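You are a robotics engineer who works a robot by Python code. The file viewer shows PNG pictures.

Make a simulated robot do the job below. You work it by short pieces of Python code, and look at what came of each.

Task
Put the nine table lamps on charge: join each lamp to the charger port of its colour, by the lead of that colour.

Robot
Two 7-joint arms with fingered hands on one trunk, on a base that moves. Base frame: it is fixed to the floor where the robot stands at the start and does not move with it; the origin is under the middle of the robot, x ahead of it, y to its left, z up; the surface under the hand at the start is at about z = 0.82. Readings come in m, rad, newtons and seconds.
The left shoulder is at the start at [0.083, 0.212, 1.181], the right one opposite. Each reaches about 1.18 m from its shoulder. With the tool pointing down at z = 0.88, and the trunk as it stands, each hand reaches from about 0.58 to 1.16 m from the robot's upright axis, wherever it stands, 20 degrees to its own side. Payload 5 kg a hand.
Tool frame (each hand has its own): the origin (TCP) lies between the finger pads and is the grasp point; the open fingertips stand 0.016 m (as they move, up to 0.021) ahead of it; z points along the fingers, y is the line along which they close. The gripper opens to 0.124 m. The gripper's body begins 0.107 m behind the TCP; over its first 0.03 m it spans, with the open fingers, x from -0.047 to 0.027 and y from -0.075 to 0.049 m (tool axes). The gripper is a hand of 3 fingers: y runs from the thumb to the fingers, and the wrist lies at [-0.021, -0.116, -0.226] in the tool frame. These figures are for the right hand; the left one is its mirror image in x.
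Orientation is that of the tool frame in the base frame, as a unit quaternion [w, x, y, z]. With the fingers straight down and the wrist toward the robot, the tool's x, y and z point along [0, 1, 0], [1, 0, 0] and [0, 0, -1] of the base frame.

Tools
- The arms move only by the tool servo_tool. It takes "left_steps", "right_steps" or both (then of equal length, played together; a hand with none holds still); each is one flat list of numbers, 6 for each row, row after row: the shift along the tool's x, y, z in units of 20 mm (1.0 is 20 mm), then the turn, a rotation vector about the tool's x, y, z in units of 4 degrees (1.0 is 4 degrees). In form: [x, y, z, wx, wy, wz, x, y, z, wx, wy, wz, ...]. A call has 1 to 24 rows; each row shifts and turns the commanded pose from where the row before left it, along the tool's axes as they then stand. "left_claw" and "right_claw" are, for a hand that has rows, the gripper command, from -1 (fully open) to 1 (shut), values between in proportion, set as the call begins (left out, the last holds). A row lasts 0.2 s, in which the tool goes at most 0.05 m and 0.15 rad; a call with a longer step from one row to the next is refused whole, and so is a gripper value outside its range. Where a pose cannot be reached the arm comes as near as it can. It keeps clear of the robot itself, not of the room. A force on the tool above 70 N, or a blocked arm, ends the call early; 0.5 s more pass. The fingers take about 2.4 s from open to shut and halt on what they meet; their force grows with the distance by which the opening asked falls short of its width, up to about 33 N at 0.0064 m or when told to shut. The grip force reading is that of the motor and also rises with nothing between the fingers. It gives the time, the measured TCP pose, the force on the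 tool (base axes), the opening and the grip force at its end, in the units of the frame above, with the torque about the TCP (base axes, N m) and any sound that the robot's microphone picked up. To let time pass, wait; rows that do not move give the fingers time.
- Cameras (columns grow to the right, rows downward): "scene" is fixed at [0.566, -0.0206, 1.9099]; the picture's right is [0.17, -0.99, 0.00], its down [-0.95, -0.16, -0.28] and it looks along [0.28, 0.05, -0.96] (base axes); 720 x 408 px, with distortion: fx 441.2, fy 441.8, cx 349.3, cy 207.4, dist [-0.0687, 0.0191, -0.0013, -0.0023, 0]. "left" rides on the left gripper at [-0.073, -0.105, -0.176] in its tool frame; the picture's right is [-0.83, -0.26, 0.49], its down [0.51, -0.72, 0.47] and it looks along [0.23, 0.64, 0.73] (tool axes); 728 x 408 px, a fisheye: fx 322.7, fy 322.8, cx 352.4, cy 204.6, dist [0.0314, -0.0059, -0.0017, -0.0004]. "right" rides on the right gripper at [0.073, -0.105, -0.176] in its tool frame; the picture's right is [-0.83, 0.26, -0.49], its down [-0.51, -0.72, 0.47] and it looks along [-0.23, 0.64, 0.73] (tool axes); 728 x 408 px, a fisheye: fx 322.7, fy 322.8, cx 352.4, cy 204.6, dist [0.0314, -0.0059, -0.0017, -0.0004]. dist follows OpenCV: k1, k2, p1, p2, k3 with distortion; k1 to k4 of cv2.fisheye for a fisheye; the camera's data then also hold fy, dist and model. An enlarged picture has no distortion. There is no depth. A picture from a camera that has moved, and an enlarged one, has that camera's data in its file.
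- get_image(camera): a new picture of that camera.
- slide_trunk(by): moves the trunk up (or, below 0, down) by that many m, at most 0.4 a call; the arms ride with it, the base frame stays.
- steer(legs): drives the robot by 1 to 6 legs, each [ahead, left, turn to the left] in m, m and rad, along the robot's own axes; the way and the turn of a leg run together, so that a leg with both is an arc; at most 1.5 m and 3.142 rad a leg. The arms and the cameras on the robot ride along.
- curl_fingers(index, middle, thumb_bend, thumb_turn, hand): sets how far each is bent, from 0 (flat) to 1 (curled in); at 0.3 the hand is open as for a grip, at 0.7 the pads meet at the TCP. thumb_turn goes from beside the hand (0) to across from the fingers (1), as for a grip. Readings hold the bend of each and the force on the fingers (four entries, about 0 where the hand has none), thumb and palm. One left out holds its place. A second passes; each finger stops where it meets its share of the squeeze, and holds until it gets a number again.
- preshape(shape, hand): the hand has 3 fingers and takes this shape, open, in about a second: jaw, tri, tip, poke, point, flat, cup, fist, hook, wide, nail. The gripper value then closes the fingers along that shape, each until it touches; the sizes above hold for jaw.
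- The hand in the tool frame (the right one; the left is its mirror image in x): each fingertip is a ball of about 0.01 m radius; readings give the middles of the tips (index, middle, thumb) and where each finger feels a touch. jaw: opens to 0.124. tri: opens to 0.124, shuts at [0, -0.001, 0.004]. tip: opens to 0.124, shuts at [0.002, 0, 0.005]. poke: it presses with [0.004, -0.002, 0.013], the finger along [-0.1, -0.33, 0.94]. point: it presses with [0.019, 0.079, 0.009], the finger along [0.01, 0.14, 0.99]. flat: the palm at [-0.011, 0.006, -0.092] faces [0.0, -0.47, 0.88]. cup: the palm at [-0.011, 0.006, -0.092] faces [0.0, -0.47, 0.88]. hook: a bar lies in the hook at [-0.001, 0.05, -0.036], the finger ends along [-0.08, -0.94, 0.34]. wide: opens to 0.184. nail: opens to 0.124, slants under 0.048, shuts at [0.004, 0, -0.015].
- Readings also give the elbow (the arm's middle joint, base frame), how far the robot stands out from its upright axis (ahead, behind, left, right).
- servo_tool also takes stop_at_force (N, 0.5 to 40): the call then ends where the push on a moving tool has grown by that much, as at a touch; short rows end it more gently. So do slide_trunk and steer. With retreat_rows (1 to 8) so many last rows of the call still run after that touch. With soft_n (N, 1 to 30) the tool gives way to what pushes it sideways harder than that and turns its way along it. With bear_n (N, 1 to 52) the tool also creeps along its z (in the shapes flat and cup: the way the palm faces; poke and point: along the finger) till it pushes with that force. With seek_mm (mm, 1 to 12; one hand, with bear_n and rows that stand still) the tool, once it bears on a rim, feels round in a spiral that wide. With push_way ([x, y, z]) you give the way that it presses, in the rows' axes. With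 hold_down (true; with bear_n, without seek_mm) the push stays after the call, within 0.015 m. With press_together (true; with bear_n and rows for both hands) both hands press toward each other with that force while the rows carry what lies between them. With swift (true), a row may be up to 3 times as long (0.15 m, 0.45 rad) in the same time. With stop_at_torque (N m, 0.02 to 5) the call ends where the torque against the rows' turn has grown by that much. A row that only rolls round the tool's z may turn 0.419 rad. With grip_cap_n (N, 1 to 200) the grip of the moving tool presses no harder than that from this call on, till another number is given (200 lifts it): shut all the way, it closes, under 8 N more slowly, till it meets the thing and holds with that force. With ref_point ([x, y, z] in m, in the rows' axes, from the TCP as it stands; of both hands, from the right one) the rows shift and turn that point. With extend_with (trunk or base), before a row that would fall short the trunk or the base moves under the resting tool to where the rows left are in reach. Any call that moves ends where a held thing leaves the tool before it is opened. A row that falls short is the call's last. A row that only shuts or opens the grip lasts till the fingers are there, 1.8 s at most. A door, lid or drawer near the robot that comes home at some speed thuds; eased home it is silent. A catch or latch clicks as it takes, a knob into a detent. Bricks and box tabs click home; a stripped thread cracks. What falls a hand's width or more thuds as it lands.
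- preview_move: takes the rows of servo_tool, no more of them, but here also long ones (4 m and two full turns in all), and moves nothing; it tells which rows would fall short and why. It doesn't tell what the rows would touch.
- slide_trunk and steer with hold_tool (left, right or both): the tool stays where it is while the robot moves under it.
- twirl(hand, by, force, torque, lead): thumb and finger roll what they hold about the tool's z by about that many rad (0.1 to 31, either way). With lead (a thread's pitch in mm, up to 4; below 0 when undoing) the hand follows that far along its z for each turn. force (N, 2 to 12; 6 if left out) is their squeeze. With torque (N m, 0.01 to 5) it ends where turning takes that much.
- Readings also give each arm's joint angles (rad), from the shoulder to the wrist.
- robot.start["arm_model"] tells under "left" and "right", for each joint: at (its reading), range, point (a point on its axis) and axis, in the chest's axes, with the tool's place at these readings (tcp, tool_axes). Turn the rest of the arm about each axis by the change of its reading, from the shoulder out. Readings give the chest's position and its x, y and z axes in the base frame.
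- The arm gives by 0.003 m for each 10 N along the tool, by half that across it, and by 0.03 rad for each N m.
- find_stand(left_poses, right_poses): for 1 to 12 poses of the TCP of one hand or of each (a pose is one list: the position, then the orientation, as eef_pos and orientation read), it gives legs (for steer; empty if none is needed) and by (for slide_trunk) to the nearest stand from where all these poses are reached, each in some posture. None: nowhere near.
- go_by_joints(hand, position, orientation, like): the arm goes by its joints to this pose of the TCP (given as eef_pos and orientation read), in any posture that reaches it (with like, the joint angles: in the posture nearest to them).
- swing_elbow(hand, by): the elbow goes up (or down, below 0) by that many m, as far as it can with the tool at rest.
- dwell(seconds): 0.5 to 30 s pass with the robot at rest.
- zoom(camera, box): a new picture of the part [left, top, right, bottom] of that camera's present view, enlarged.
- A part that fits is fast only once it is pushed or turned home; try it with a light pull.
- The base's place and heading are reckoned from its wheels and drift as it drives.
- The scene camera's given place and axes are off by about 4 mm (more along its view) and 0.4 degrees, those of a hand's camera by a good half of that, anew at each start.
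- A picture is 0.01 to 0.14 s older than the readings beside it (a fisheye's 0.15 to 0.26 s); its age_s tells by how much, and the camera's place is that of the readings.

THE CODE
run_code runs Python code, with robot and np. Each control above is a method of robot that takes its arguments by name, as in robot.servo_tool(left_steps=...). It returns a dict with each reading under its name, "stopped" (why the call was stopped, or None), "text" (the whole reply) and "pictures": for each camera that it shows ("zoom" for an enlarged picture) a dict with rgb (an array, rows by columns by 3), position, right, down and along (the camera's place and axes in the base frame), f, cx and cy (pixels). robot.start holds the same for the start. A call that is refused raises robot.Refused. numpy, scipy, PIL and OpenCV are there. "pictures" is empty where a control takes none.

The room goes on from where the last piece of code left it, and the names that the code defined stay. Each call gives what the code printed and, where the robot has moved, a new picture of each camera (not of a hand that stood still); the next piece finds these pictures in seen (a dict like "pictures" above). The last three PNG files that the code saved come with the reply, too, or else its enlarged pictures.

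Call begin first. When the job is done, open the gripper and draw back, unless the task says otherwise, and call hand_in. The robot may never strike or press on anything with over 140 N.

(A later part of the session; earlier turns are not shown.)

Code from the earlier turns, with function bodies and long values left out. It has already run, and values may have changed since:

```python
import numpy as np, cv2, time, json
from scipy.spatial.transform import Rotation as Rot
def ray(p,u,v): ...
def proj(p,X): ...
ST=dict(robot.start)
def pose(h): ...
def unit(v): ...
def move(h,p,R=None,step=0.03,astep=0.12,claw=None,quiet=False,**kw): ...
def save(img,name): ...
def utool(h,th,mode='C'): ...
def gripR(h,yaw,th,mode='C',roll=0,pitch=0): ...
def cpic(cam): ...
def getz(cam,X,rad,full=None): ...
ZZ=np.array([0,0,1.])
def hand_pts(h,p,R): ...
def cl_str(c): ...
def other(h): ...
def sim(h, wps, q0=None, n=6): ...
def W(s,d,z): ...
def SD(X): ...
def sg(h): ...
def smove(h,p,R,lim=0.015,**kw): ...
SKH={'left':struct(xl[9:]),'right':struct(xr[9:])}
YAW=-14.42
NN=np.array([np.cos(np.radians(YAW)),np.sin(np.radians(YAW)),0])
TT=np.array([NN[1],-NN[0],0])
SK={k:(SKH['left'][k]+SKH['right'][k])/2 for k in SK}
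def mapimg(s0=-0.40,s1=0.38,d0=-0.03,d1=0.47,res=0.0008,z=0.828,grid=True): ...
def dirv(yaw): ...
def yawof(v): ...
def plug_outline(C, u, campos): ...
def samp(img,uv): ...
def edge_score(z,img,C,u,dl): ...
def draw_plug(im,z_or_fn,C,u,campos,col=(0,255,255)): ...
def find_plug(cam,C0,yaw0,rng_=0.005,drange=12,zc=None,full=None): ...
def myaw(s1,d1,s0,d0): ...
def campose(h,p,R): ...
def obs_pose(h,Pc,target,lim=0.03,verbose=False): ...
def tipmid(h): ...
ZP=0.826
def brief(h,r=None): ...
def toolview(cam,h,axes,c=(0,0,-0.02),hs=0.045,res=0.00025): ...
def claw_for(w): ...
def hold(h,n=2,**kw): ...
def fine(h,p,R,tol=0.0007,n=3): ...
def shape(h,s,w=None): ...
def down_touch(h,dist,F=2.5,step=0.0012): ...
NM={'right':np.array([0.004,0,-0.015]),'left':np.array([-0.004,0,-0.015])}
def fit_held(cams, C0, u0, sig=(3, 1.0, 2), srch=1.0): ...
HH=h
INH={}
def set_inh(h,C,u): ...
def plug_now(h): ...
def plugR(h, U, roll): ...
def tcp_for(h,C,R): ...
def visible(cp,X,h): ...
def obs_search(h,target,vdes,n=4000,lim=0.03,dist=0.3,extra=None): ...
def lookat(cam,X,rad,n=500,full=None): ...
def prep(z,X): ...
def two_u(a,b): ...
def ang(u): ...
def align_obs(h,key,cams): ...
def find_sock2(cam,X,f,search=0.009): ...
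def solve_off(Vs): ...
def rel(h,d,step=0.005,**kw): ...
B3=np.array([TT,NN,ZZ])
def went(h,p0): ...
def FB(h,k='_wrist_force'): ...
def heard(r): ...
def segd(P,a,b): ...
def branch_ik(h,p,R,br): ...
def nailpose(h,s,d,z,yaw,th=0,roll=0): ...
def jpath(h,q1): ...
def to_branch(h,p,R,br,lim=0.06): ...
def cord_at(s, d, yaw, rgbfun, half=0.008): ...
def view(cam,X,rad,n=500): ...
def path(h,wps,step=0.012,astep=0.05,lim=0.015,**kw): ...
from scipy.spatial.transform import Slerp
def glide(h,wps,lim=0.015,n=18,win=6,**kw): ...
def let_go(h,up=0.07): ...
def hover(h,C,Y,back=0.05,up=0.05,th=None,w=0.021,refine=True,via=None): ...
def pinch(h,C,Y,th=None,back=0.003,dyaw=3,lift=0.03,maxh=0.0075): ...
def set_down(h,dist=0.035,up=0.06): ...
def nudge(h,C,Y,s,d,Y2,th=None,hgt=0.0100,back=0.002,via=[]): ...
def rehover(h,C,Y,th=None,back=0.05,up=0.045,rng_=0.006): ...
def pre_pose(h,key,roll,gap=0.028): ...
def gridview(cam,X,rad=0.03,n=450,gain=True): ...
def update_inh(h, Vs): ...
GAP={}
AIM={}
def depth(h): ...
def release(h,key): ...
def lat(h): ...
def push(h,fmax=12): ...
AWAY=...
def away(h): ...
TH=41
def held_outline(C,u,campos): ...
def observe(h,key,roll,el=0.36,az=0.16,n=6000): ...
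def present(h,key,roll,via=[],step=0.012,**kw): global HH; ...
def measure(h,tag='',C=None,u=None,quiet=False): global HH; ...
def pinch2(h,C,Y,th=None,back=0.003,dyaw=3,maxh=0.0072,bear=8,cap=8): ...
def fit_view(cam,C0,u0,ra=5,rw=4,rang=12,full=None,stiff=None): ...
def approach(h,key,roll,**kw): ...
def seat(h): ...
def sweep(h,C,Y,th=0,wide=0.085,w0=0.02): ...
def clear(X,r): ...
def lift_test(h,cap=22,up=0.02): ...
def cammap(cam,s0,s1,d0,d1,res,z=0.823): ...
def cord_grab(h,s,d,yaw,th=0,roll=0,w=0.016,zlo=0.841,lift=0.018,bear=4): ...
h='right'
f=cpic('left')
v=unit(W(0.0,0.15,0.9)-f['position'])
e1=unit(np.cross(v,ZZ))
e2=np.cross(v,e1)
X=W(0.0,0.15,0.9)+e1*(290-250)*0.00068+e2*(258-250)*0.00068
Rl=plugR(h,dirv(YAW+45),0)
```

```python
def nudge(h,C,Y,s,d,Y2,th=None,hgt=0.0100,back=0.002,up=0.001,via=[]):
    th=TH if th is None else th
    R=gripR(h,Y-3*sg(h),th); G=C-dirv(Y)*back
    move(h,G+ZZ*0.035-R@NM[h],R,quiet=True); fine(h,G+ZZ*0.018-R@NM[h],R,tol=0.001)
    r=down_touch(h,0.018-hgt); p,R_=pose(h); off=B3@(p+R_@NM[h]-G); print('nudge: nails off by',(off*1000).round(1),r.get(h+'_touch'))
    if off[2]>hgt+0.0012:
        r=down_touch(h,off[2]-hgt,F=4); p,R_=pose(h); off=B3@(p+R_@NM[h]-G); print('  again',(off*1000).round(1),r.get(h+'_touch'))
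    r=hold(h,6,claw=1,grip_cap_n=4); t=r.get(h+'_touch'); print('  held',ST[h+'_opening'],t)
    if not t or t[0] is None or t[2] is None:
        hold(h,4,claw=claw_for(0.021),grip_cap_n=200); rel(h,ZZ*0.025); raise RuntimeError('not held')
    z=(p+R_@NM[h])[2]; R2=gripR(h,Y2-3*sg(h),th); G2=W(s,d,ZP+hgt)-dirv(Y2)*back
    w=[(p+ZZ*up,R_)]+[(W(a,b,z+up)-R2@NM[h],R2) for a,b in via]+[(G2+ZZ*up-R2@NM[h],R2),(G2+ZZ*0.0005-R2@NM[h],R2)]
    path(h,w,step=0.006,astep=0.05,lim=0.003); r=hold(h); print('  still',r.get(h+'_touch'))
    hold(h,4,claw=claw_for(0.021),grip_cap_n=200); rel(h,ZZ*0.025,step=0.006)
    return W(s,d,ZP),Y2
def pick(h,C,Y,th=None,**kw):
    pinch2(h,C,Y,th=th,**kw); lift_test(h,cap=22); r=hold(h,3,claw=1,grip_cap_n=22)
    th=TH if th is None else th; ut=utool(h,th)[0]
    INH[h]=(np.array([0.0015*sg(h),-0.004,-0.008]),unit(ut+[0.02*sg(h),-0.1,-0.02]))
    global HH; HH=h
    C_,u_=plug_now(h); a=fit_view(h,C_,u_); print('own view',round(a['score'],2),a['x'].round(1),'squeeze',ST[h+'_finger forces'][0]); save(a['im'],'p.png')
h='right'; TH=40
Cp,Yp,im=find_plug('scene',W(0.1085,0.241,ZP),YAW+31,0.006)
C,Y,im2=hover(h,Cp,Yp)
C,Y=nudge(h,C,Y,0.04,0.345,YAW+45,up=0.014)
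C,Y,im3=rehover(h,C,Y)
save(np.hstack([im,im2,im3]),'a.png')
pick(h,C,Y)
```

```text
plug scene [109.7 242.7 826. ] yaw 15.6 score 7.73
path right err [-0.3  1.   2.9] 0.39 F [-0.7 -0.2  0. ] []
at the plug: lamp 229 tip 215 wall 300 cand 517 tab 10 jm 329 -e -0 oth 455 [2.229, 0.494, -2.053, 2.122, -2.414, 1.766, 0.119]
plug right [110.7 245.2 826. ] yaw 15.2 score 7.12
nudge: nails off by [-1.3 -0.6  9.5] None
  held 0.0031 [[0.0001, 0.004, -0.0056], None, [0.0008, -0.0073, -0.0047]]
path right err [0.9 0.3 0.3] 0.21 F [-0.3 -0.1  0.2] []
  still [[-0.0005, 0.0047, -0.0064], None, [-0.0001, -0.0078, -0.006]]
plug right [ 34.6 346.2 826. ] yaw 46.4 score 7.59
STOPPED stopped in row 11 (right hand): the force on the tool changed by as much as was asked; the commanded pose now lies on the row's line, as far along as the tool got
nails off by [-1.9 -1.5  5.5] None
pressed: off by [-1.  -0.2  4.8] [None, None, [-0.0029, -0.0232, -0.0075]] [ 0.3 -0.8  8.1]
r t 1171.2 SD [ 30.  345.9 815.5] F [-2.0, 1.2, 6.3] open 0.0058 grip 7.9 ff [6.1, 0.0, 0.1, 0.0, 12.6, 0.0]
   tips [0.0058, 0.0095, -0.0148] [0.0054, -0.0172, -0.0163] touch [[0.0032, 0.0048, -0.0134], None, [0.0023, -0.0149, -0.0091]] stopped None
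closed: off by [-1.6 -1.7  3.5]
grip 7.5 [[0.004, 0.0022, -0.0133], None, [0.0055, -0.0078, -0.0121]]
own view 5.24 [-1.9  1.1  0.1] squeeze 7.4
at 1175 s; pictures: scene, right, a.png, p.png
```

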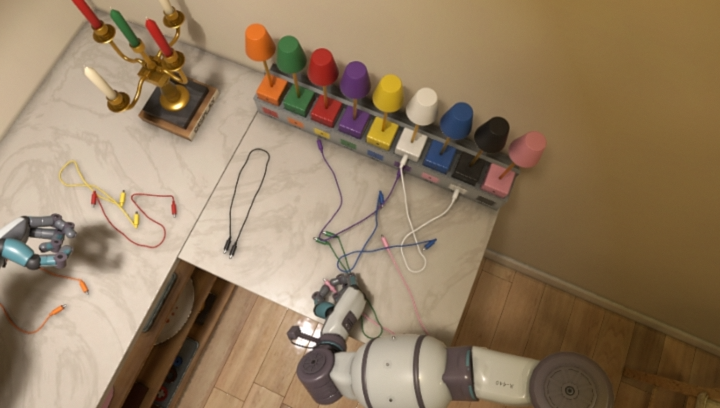

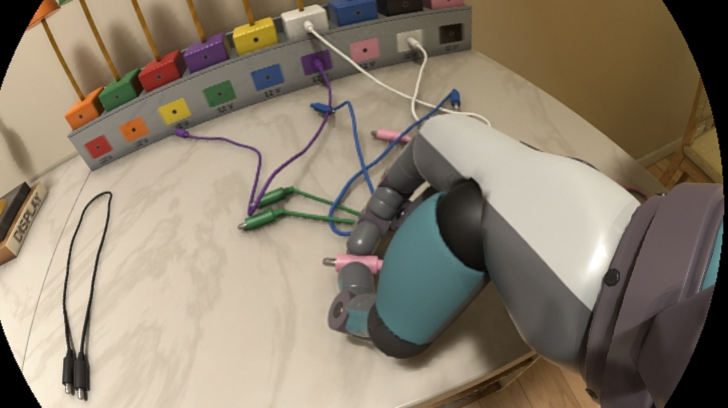

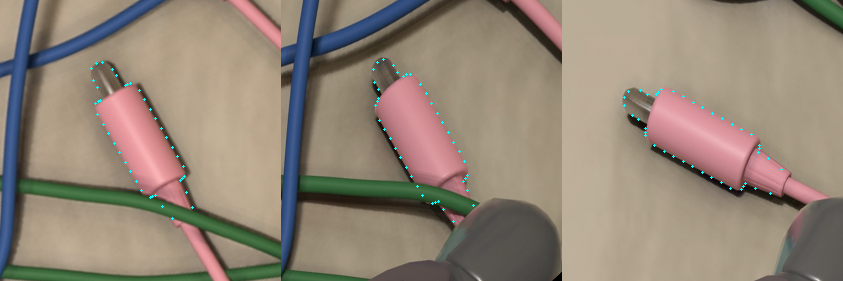

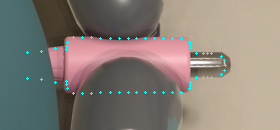

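```python
import inspect
names=[k for k,v in globals().items() if callable(v) and getattr(v,'__module__',None) in (None,'__main__',globals().get('__name__')) and not k.startswith('_')]
print(names)
save(mapimg(res=0.001),'a.png')
```

```text
['cam_R', 'ray', 'proj', 'onz', 'onplane', 'tri', 'zoom', 'upd', 'q2R', 'R2q', 'pose', 'unit', 'rows_to', 'servo', 'err', 'move', 'show', 'save', 'pic', 'rotm', 'chest', 'fk', 'logR', 'ik', 'utool', 'gripR', 'best_ik', 'all_ik', 'chest_at', 'fam_ik', 'gj', 'corr', 'cpic', 'getz', 'ortho', 'find_sock', 'collect', 'hand_pts', 'arm_pts', 'clear', 'cl_str', 'other', 'sim', 'W', 'SD', 'sg', 'smove', 'settle', 'resid', 'struct', 'fitcam', 'mapimg', 'fromortho', 'res', 'dirv', 'yawof', 'plug_outline', 'samp', 'edge_score', 'draw_plug', 'find_plug', 'myaw', 'campose', 'obs_pose', 'tipmid', 'brief', 'toolview', 'claw_for', 'hold', 'fine', 'shape', 'down_touch', 'held_outline', 'fit_held', 'set_inh', 'plug_now', 'plugR', 'tcp_for', 'visible', 'obs_search', 'lookat', 'prep', 'fit_view', 'two_u', 'ang', 'align_obs', 'find_sock2', 'solve_off', 'rel', 'went', 'FB', 'heard', 'segd', 'branch_ik', 'nailpose', 'jpath', 'to_branch', 'cord_at', 'cord_grab', 'view', 'path', 'glide', 'let_go', 'hover', 'pinch', 'set_down', 'nudge', 'rehover', 'pre_pose', 'observe', 'gridview', 'update_inh', 'approach', 'depth', 'push', 'release', 'lat', 'away', 'present', 'measure', 'pinch2', 'seat', 'sweep', 'lift_test', 'cammap', 'pick']
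at 1175 s; pictures: a.png
```

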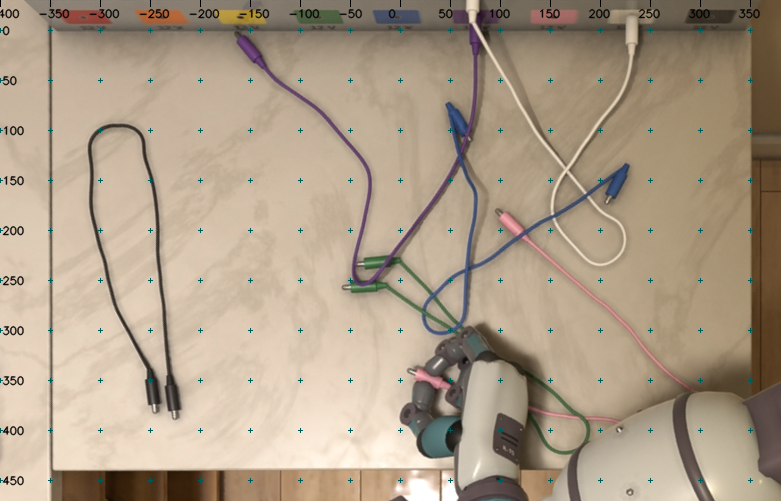

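```python
save(mapimg(0.08,0.26,0.30,0.45,0.00025),'a.png')
save(cpic('right')['rgb'],'b.png')
```

```text
at 1175 s; pictures: a.png, b.png
```

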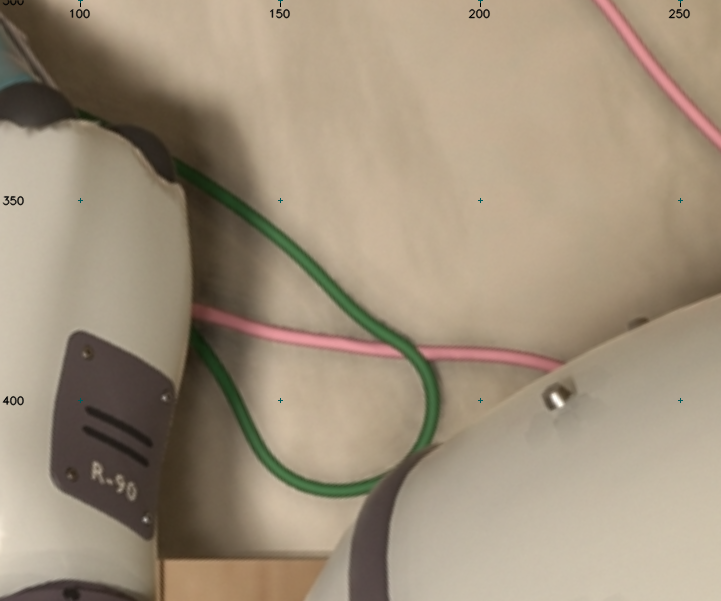

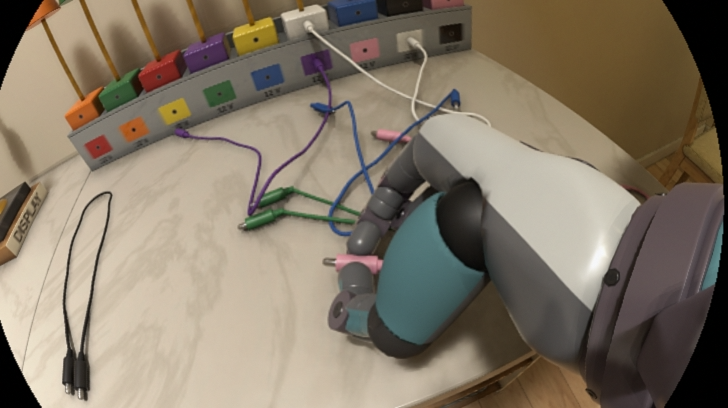

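```python
h='right'
p,R=pose(h); print(SD(p), cl_str(sim('left',[AWAY['left']])[0]))
for z in (1.0,1.15,1.3,1.45):
    w,q=sim(h,[(W(0.12,0.33,0.97),R),(W(0.14,0.32,z),R)]); print(z,cl_str(w),np.round(q,2))
path('left',[AWAY['left']],step=0.04,astep=0.13)
path(h,[(W(0.11,0.34,0.95),R),(W(0.15,0.33,1.05),R)],step=0.012); r=hold(h); brief(h,r)
save(cammap('left',-0.1,0.38,0.1,0.47,0.0007),'a.png')
```

```text
[0.0297 0.344  0.84  ] lamp 359 tip 376 wall 214 cand 180 tab 205 jm 747 -e -0 oth 322
1.0 lamp 289 tip 298 wall 327 cand 538 tab 76 jm 135 -e -0 oth 444 [ 2.31  0.81 -1.83  2.38 -2.48  1.52 -0.43]
1.15 lamp 295 tip 296 wall 353 cand 538 tab 76 jm 137 -e -0 oth 444 [ 2.45  0.83 -1.59  2.33 -2.16  1.6  -0.61]
1.3 lamp 296 tip 299 wall 355 cand 538 tab 76 jm 138 -e -0 oth 444 [ 2.58  0.78 -1.4   2.16 -1.93  1.7  -0.79]
1.45 lamp 296 tip 300 wall 356 cand 538 tab 76 jm 138 -e -0 oth 444 [ 2.72  0.69 -1.28  1.9  -1.8   1.8  -0.98]
path left err [-0.5  3.7 -2.7] 0.13 F [ 0.4 -0.1  0.6] []
path right err [ 0.5 -1.1  0.1] 0.11 F [-0.  -0.2 -0.2] []
r t 1181.4 SD [ 150.9  329.  1049.9] F [-0.8, 0.2, -0.7] open 0.0038 grip 9.2 ff [8.6, 0.0, 0.0, 0.1, 8.3, 0.0]
   tips [0.0054, 0.0094, -0.0137] [0.0053, -0.015, -0.0162] touch [[0.0044, 0.0031, -0.0135], None, [0.0051, -0.008, -0.0135]] stopped None
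at 1181 s; pictures: scene, right, left, a.png
```

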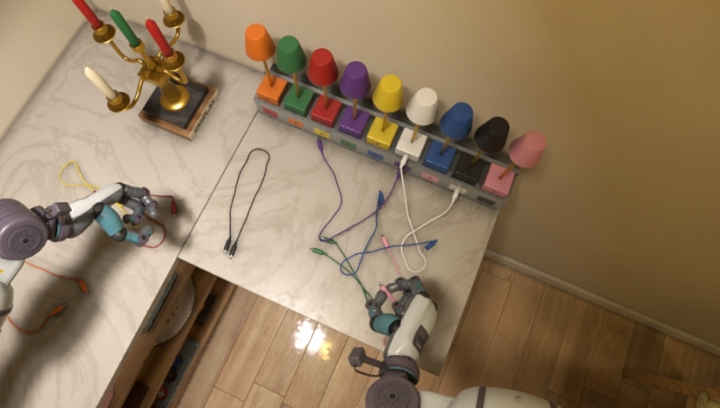

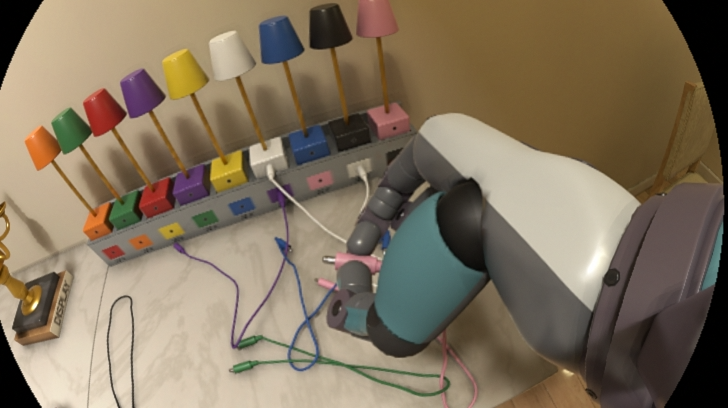

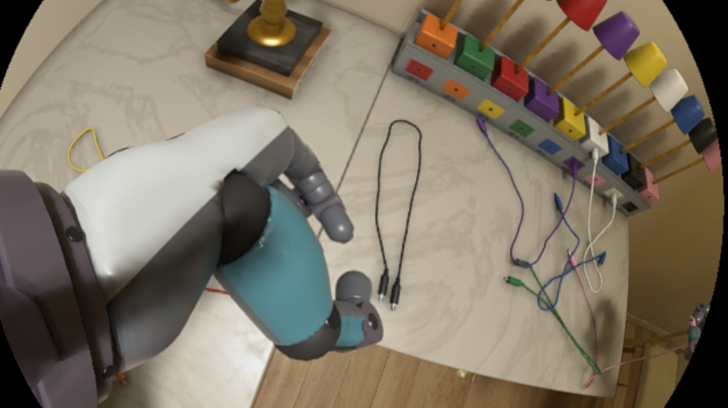

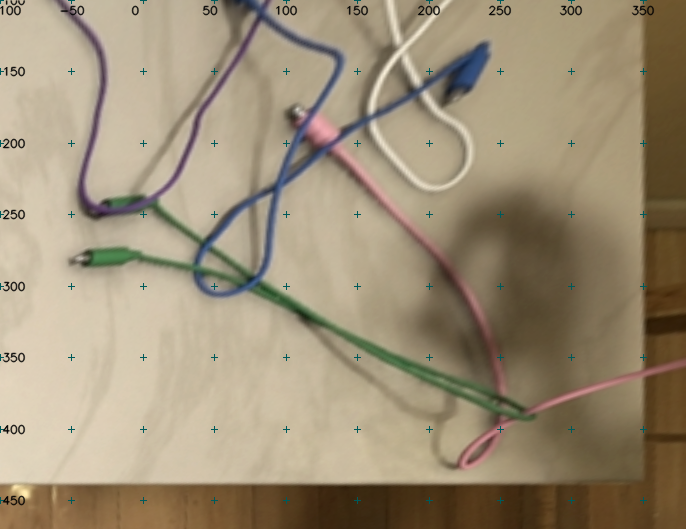

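```python
p,R=pose(h)
path(h,[(W(0.15,0.32,1.2),R)],step=0.010); r=hold(h); brief(h,r)
save(gridview('left',W(0.13,0.3,0.97),0.24,600),'a.png')
```

```text
path right err [ 2.2 -0.4 -0.3] 0.15 F [-0.3  0.   0. ] []
r t 1185.7 SD [ 149.5  318.1 1199.7] F [-0.6, -1.0, -0.4] open 0.0038 grip 10.3 ff [8.6, 0.1, 0.1, 0.0, 8.3, 0.0]
   tips [0.0054, 0.0094, -0.0137] [0.0053, -0.015, -0.0162] touch [[0.0041, 0.0027, -0.014], None, [0.0051, -0.008, -0.013]] stopped None
at 1186 s; pictures: scene, right, a.png
```

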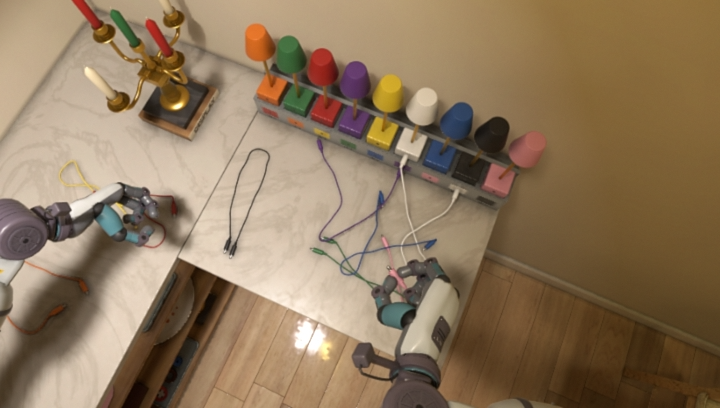

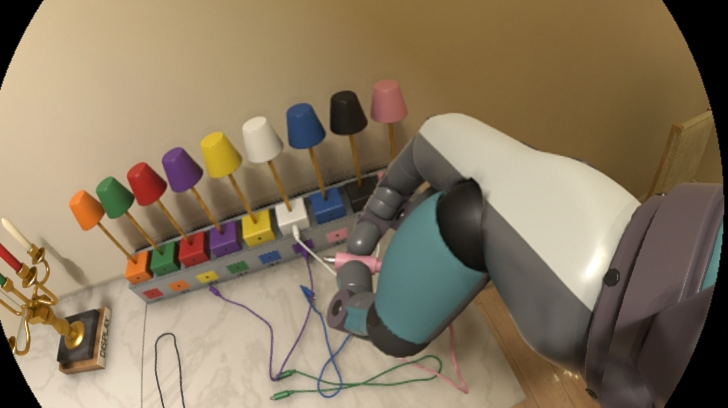

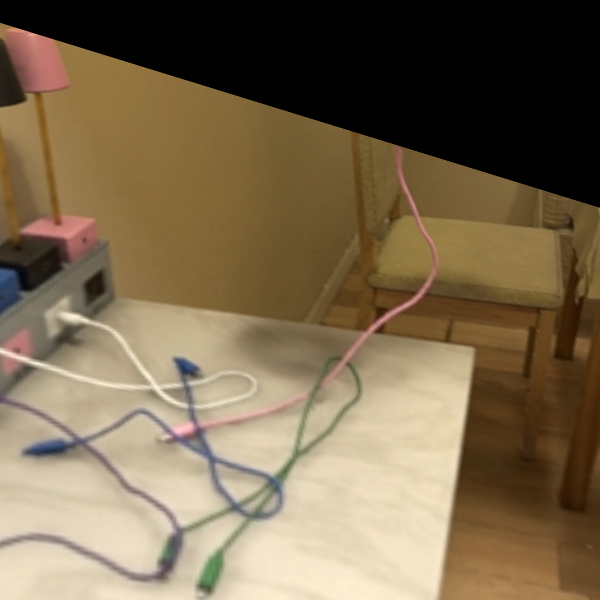

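```python
p,R=pose(h)
path(h,[(W(0.17,0.30,1.32),R)],step=0.008); r=hold(h); i1=gridview('left',W(0.13,0.27,0.9),0.2,450)
path(h,[(W(0.19,0.29,1.40),R)],step=0.006); r=hold(h); brief(h,r)
save(np.hstack([i1,gridview('left',W(0.13,0.27,0.9),0.2,450)]),'a.png')
```

```text
path right err [-3.7 -0.4  0.2] 0.28 F [0.2 0.8 0. ] []
path right err [ 0.4 -0.5  1.7] 0.11 F [ 0.5 -0.5 -0.6] []
r t 1194.0 SD [ 190.3  289.3 1401.3] F [-0.2, 1.4, 0.1] open 0.0037 grip 10.4 ff [8.1, 0.1, 0.0, 0.1, 7.7, 0.0]
   tips [0.0054, 0.0094, -0.0137] [0.0053, -0.015, -0.0162] touch [[0.004, 0.0026, -0.0135], None, [0.0055, -0.008, -0.013]] stopped None
at 1195 s; pictures: scene, right, a.png
```

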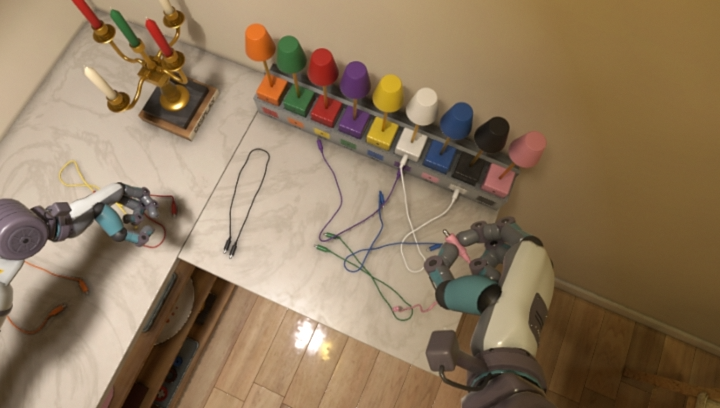

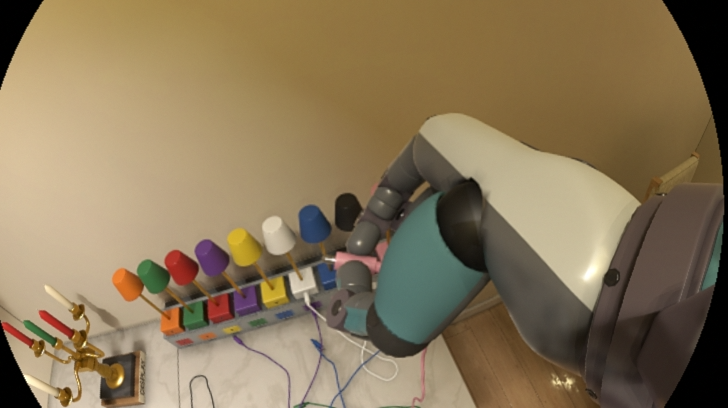

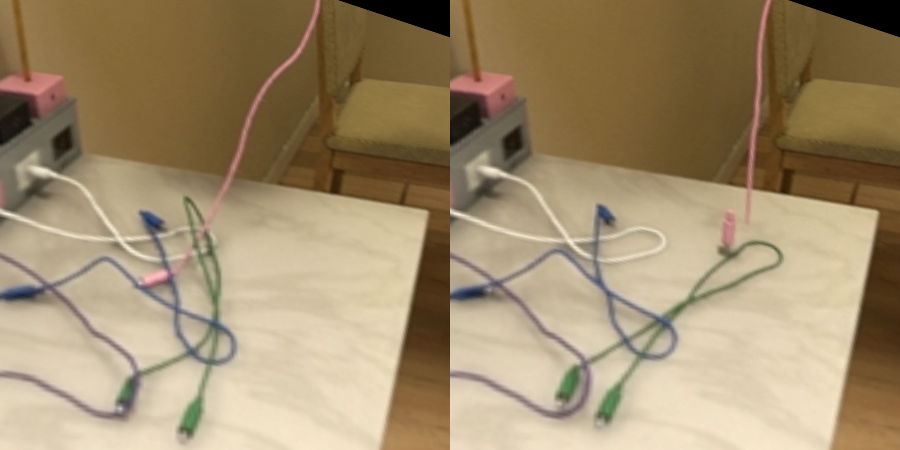

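```python
p,R=pose(h); C,u=plug_now(h); E=C-u*0.026; print('cord end',SD(E))
def hang(h,s,d,z,R): return W(s,d,z)-R@(INH[h][0]-INH[h][1]*0.026),R
glide(h,[hang(h,*SD(E)[:2],E[2]+0.03,R),hang(h,0.262,0.30,E[2]+0.03,R)],n=12,win=8); hold(h,6)
path(h,[hang(h,0.262,0.30,E[2]-0.012,R)],step=0.006); hold(h,3)
i1=gridview('left',W(0.25,0.3,0.86),0.12,400)
path(h,[hang(h,0.30,0.295,1.36,R),hang(h,0.35,0.28,1.30,R)],step=0.012); hold(h,3)
save(np.hstack([i1,gridview('left',W(0.25,0.3,0.86),0.12,400)]),'a.png')
```

```text
cord end [0.215  0.3062 1.4076]
glide right err [-0.4  0.5 -0.6] 0.0 F [ 0.2  1.8 -0.2] []
path right err [ 0.6 -2.2 -0.2] 0.26 F [ 0.6  0.4 -0.7] []
path right err [ 0.2  1.7 -0.4] 0.16 F [ 0.2  0.  -0.3] []
at 1211 s; pictures: scene, right, a.png
```

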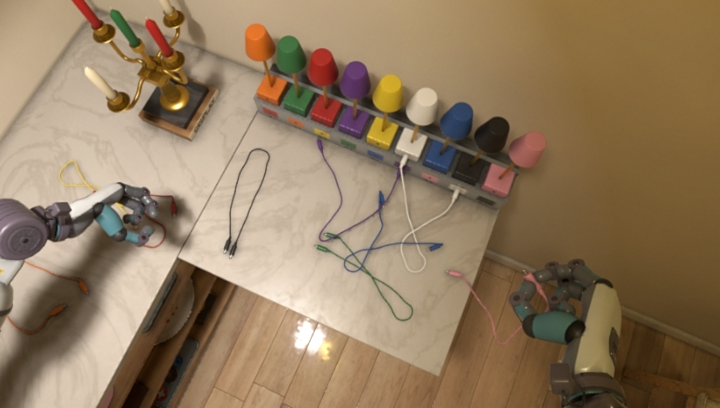

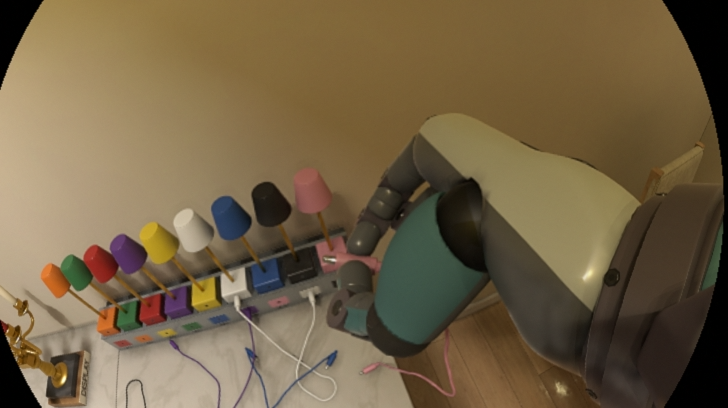

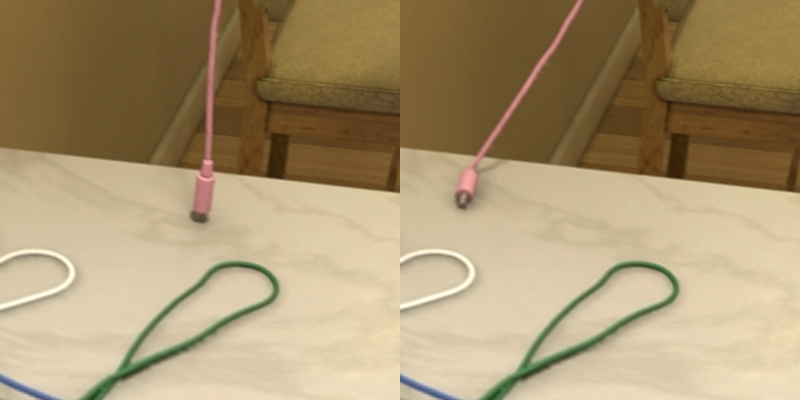

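```python
p,R=pose(h); HH=h
key='p_pink'
Rm=plugR(h,NN,55); Pm=tcp_for(h,W(0.152,0.115,0.935),Rm)
R1=Slerp([0,1],Rot.from_matrix([R,Rm]))(0.5).as_matrix()
wps=[hang(h,0.27,0.31,1.28,R),hang(h,0.24,0.32,1.15,R),hang(h,0.19,0.27,1.03,R1),(Pm,Rm)]
print(cl_str(sim(h,wps)[0]))
path(h,wps,step=0.018,astep=0.06); r=hold(h); brief(h,r)
observe(h,key,20)
im=measure(h); save(im,'b.png')
```

```text
lamp 127 tip 99 wall 184 cand 553 tab 83 jm 137 -e -0 oth 479
path right err [ 0.6  0.8 -0.4] 0.3 F [ 0.5  0.2 -0.5] []
r t 1220.0 SD [147.7 111.1 926.8] F [0.6, -0.6, 0.3] open 0.0036 grip 9.5 ff [8.5, 0.0, 0.0, 0.1, 8.1, 0.1]
   tips [0.0054, 0.0094, -0.0137] [0.0054, -0.015, -0.0172] touch [[0.0042, 0.0033, -0.0134], None, [0.0034, -0.0083, -0.0125]] stopped None
final pose lamp 17 tip -3 wall 82 cand 450 tab 32 jm 0.52 e 0.0000
obs cost 0.24 cam [-0.2394  0.1068  1.0546] tcp [-0.0722  0.1241  0.915 ] lamp 91 tip 104 wall 175 cand 112 tab 45 jm 812 -e -0 oth 185
path left err [-2.1 -0.1  1.5] 0.43 F [-0.6 -0.1  0.7] []
 [5.8, 6.5] in hand [  0.9  -2.7 -11.3] [ 0.877 -0.114  0.467] tilt 28.0 yaw -7.8 pitch +6.5
at 1224 s; pictures: scene, right, left, b.png
```

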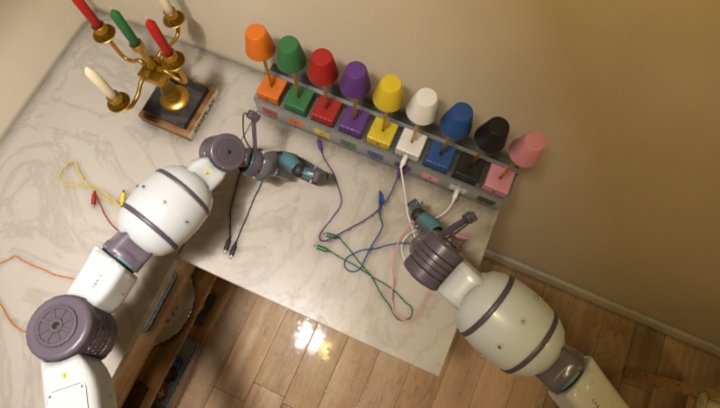

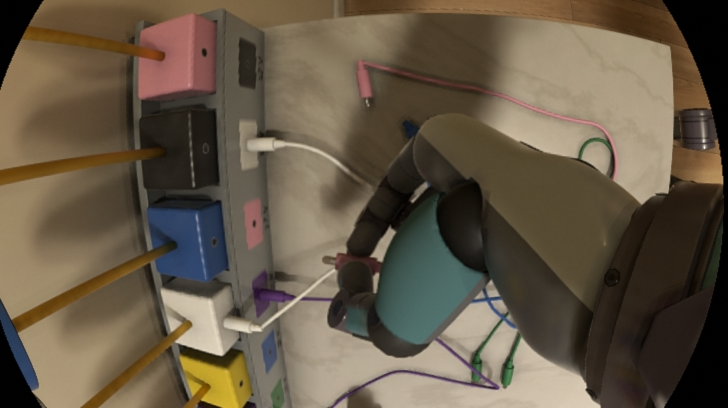

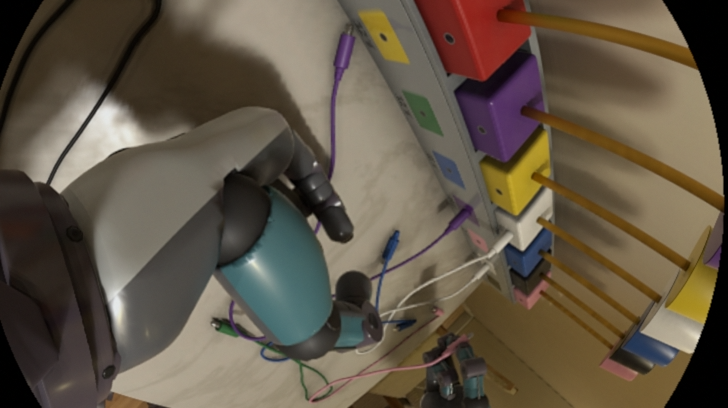

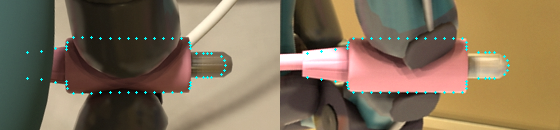

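```python
PLUGGED=['p_purple','p_white','l_white']
def plug_clear(h,p,R):
    X,r=hand_pts(h,p,R); out={}
    for k in PLUGGED:
        d=X-SK[k]; t=np.clip(-d@NN,0,0.038); c=(np.linalg.norm(d+np.outer(t,NN),axis=1)-r-0.006).min()
        if c<0.03: out[k]=int(round(c*1000))
    return out
DOFF={}
def measure(h,tag='',C=None,u=None,quiet=False):
    global HH; HH=h
    if C is None: C,u=plug_now(h)
    Vs=[fit_view(c,C,u) for c in(h,other(h))]; print(tag,[round(a['score'],1) for a in Vs],end=''); update_inh(h,Vs)
    b=Vs[1]; d=b['C']-plug_now(h)[0]; DOFF[h]=d-b['v']*(d@b['v']); print('  side view offset',(B3@DOFF[h]*1000).round(1))
    return np.hstack([a['im'] for a in Vs])
_src=inspect.getsource(fit_view).replace("if cam!=HH: ra,rw=7,6","if cam!=HH and not stiff: ra,rw=7,6")
exec(_src)
def align2(h,key):
    C,u=plug_now(h); Vs=[]; A=np.zeros((3,3)); B=np.zeros(3)
    for cam in (h,other(h)):
        f=cpic(cam); a=fit_view(cam,C+(DOFF[h] if cam!=h else 0),u,ra=2.5,rw=3 if cam==h else 4,full=f,stiff=True)
        X0=SKH[cam][key]; o=find_sock2(cam,X0,f); a['sock']=o['X']; a['ss']=o['score']; a['tip']=a['C']+a['u']*0.022
        v=unit(a['tip']-a['pos']); Pm=np.eye(3)-np.outer(v,v); a['P']=Pm; A+=Pm; B+=Pm@(o['X']-a['tip']); Vs.append(a)
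        wn=unit(np.cross(o['X']-a['pos'],NN)); a['wn']=wn; a['e']=(o['X']-a['tip'])@wn; a['sim']=cv2.resize(o['im'],(130,130))
        print(' ',cam,'score %.2f'%a['score'],'x',a['x'].round(1),'sock %.2f'%o['score'],(B3@(o['X']-X0)*1000).round(1),'wn',np.array([wn@TT,wn[2]]).round(2),'e %.1f'%(a['e']*1000))
    x=np.linalg.solve(A,B); off=solve_off(Vs)
    # gap along the axis from each view, given the offset across it
    gs=[(a['P']@NN)@(a['sock']-a['tip']-off)/((a['P']@NN)@NN) for a in Vs]
    print(' off',(B3@off*1000).round(1),'gaps',np.round(np.array(gs)*1000,1),'lsq',(B3@x*1000).round(1))
    save(np.hstack([a['im'] for a in Vs]+[a['sim'] for a in Vs]),'b.png')
    return Vs,off,float(np.mean(gs))
def approach(h,key,roll,minscore=3.5):
    w,_=sim(h,[pre_pose(h,key,roll,0.022),pre_pose(h,key,roll,-0.009)]); print(cl_str(w),plug_clear(h,*pre_pose(h,key,roll,-0.009))); assert w['lamp']>0.002 and w['-e']>-0.002
    move(h,*pre_pose(h,key,roll,0.020),step=0.006,astep=0.03,quiet=True); hold(h,3)
    Vs,off,gap=align2(h,key); GAP[h]=pose(h)[0]@NN+gap
    assert min(a['score'] for a in Vs)>minscore and min(a['ss'] for a in Vs)>0.6 and np.linalg.norm(off)<0.008
    AIM[h]=pose(h)[0]+off
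    rel(h,off+NN*(gap-0.012)); hold(h)
    for i in range(4):
        if depth(h)>-4: break
        rel(h,lat(h)*0.6+NN*0.0025,step=0.002); hold(h,2)
    print(' left over',(B3@lat(h)*1000).round(1),'gap %.1f'%(-depth(h)))
    C,u=plug_now(h); save(np.hstack([gridview(c,C+u*0.016,0.022,300) for c in (h,other(h))]),'c.png')
for roll in (0,10,20,30,40): print(roll,plug_clear(h,*pre_pose(h,key,roll,-0.009)),cl_str(clear(*hand_pts(h,*pre_pose(h,key,roll,-0.009)))))
Rm=plugR(h,NN,55); smove(h,tcp_for(h,W(0.152,0.11,0.93),Rm),Rm,step=0.008,astep=0.04); hold(h,3); save(measure(h),'a.png')
```

```text
0 {'p_purple': 25, 'p_white': 29, 'l_white': 19} lamp 8 tip -4 wall 81 cand 385 tab 49
10 {'p_white': 23, 'l_white': 22} lamp 2 tip -4 wall 81 cand 418 tab 43
20 {'p_white': 12, 'l_white': 27} lamp 8 tip -4 wall 81 cand 454 tab 36
30 {'p_white': 2} lamp 0 tip -4 wall 81 cand 491 tab 28
40 {'p_white': -6} lamp 8 tip -4 wall 81 cand 529 tab 21
move right err [-0.4 -1.7  0.3] 0.35 F [-0.5, 0.5, 0.2]
 [6.2, 6.3] in hand [ 1.4 -3.8 -8. ] [ 0.873 -0.085  0.48 ] tilt 28.8 yaw -0.7 pitch -1.9
  side view offset [-0.   0.5 -0. ]
at 1226 s; pictures: scene, right, a.png
```

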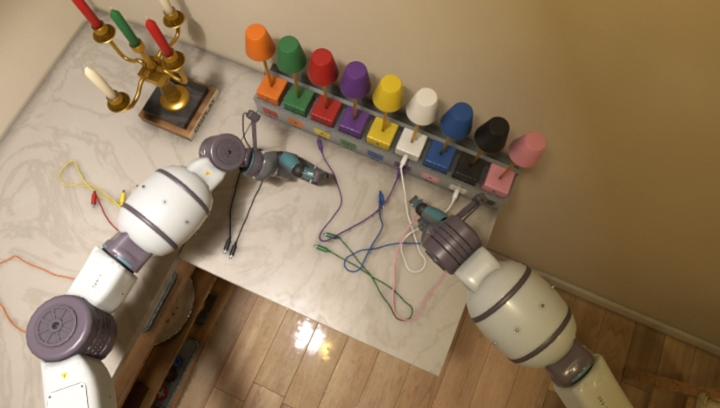

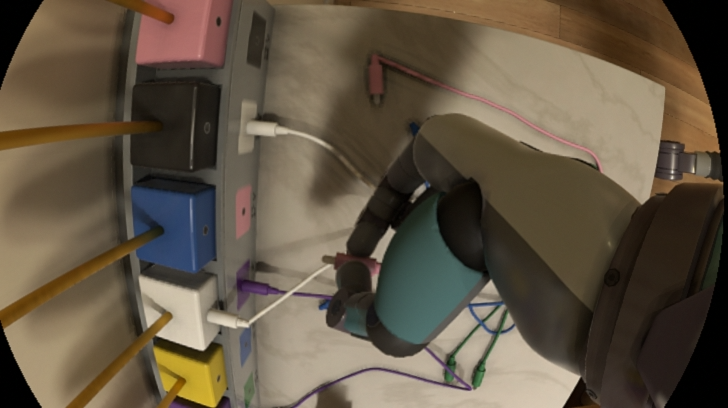

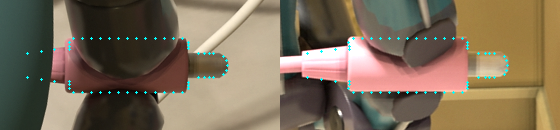

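```python
path(h,[pre_pose(h,key,20,0.045)],step=0.008,astep=0.05,lim=0.008); approach(h,key,20)
```

```text
path right err [0.5 0.7 0.5] 0.34 F [0.1 0.1 0.2] []
lamp 12 tip -1 wall 84 cand 459 tab 37 jm 449 -e -0 oth 135 {'p_white': 13, 'l_white': 29}
  right score 5.25 x [-1.5  0.4  0.1] sock 0.95 [-2.  -0.  -1.8] wn [0.99 0.17] e -3.8
  left score 5.62 x [ 0.3  2.3 -0. ] sock 0.95 [-1.  -0.  -0.9] wn [0.45 0.89] e -5.0
 off [-3.2 -0.  -3.9] gaps [22.3 21.4] lsq [-3.1 21.9 -4. ]
 left over [ 0.4 -0.  -0.2] gap 1.7
at 1237 s; pictures: scene, right, b.png, c.png
```

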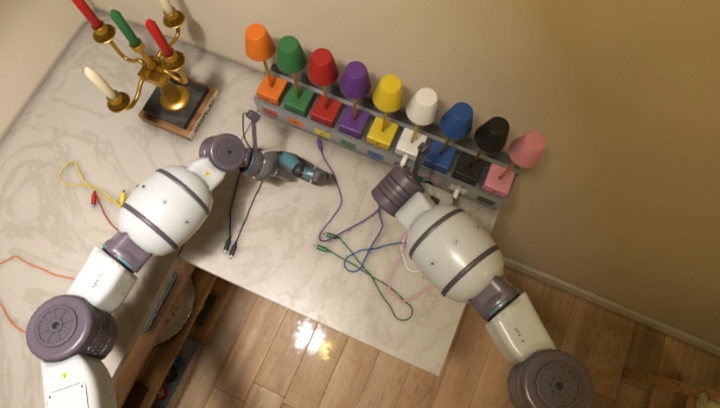

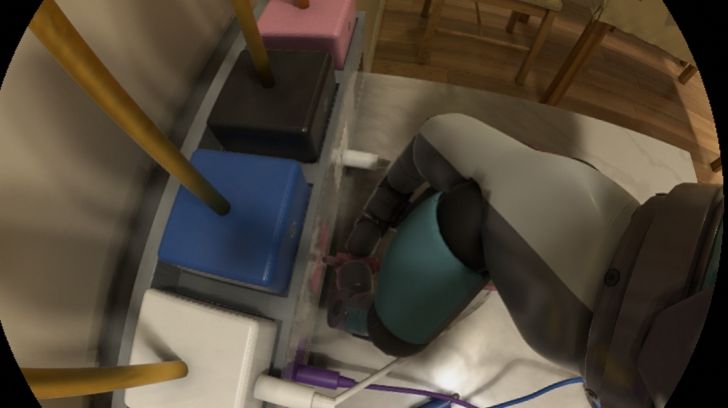

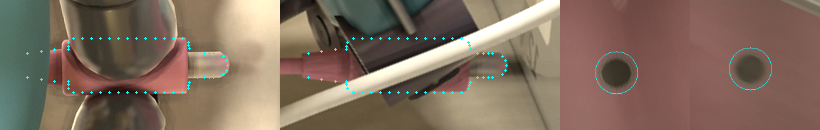

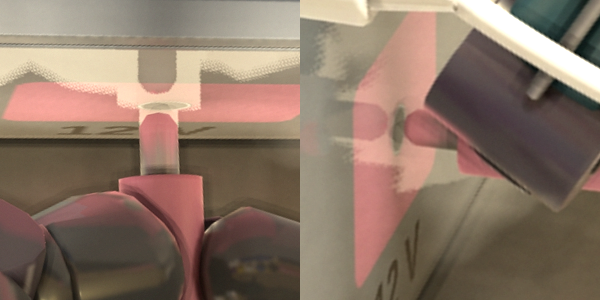

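```python
AIM[h]=AIM[h]+TT*0.0003
ok=push(h); print(ok)
if ok: seat(h)
```

```text
-0.7:(-0,0,-0) 1.5:(-0,-2,0) 2.7:(-1,-2,0) 3.5:(-0,-5,-0) 6.6:(1,-6,-1) 7.2:(-0,-6,1) 10.5:(-0,-6,-0) 10.6:(0,-10,-1) ['heard: snap'] against aim [0.4 0.  0.2]
True
seated: +0.1 mm [  0.9 -12.4  -0.7]
at 1251 s; pictures: scene, right, d.png
```

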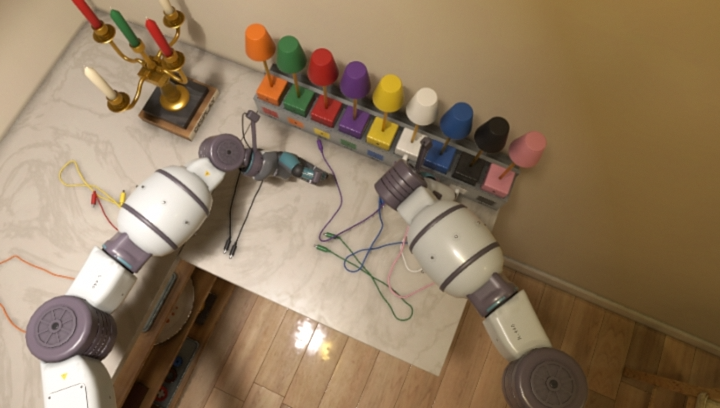

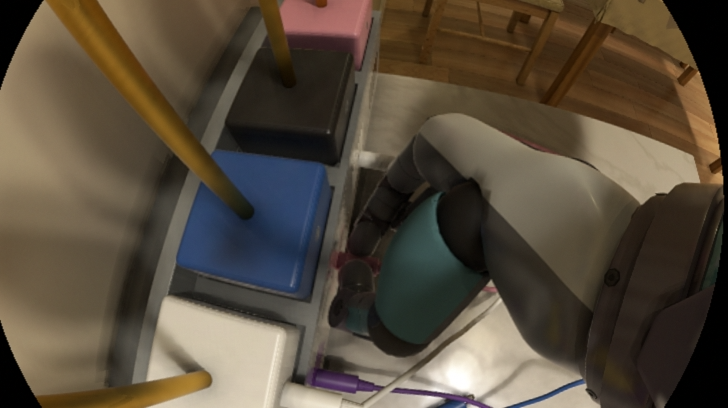

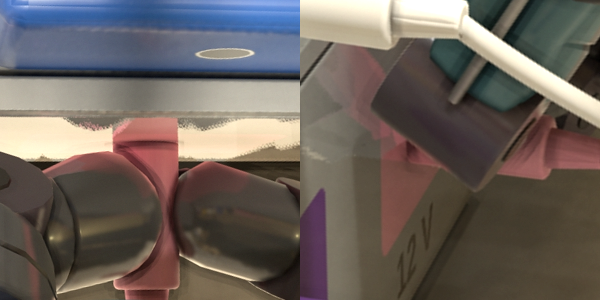

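```python
release(h,key); PLUGGED.append(key); save(gridview('left',W(0.14,0.08,0.88),0.1,450),'a.png')
```

```text
released []
at 1259 s; pictures: scene, right, d.png, a.png
```

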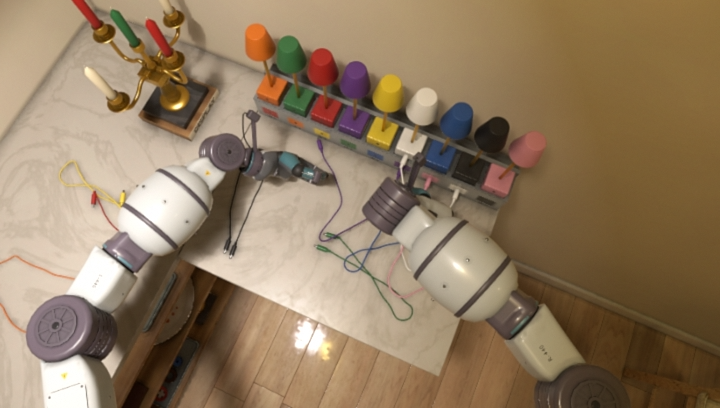

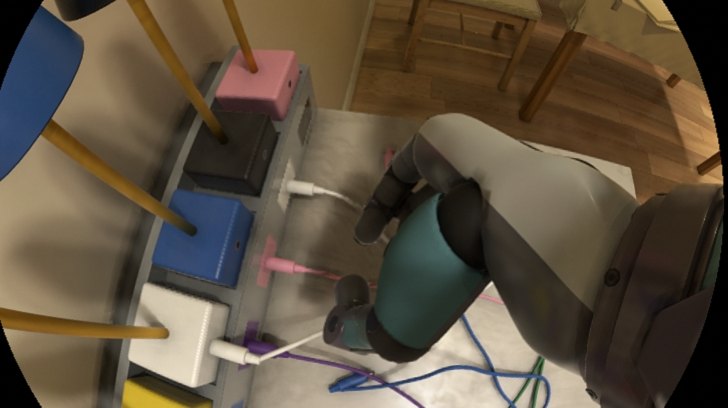

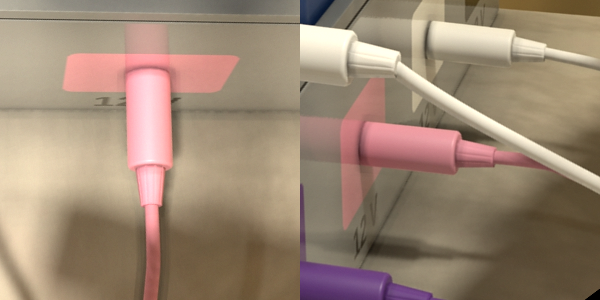

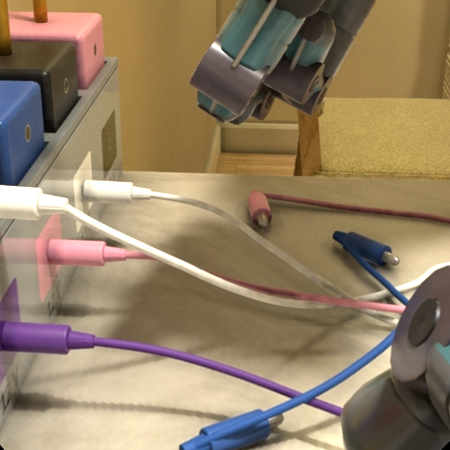

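```python
away('right'); away('left'); hold('left'); save(mapimg(res=0.001),'a.png')
```

```text
path right err [0.7 1.6 1.8] 0.53 F [ 0.   1.  -0.5] []
path left err [ 3.5  1.3 -2. ] 0.45 F [-0.5  0.4 -0.9] []
at 1266 s; pictures: scene, right, left, a.png
```

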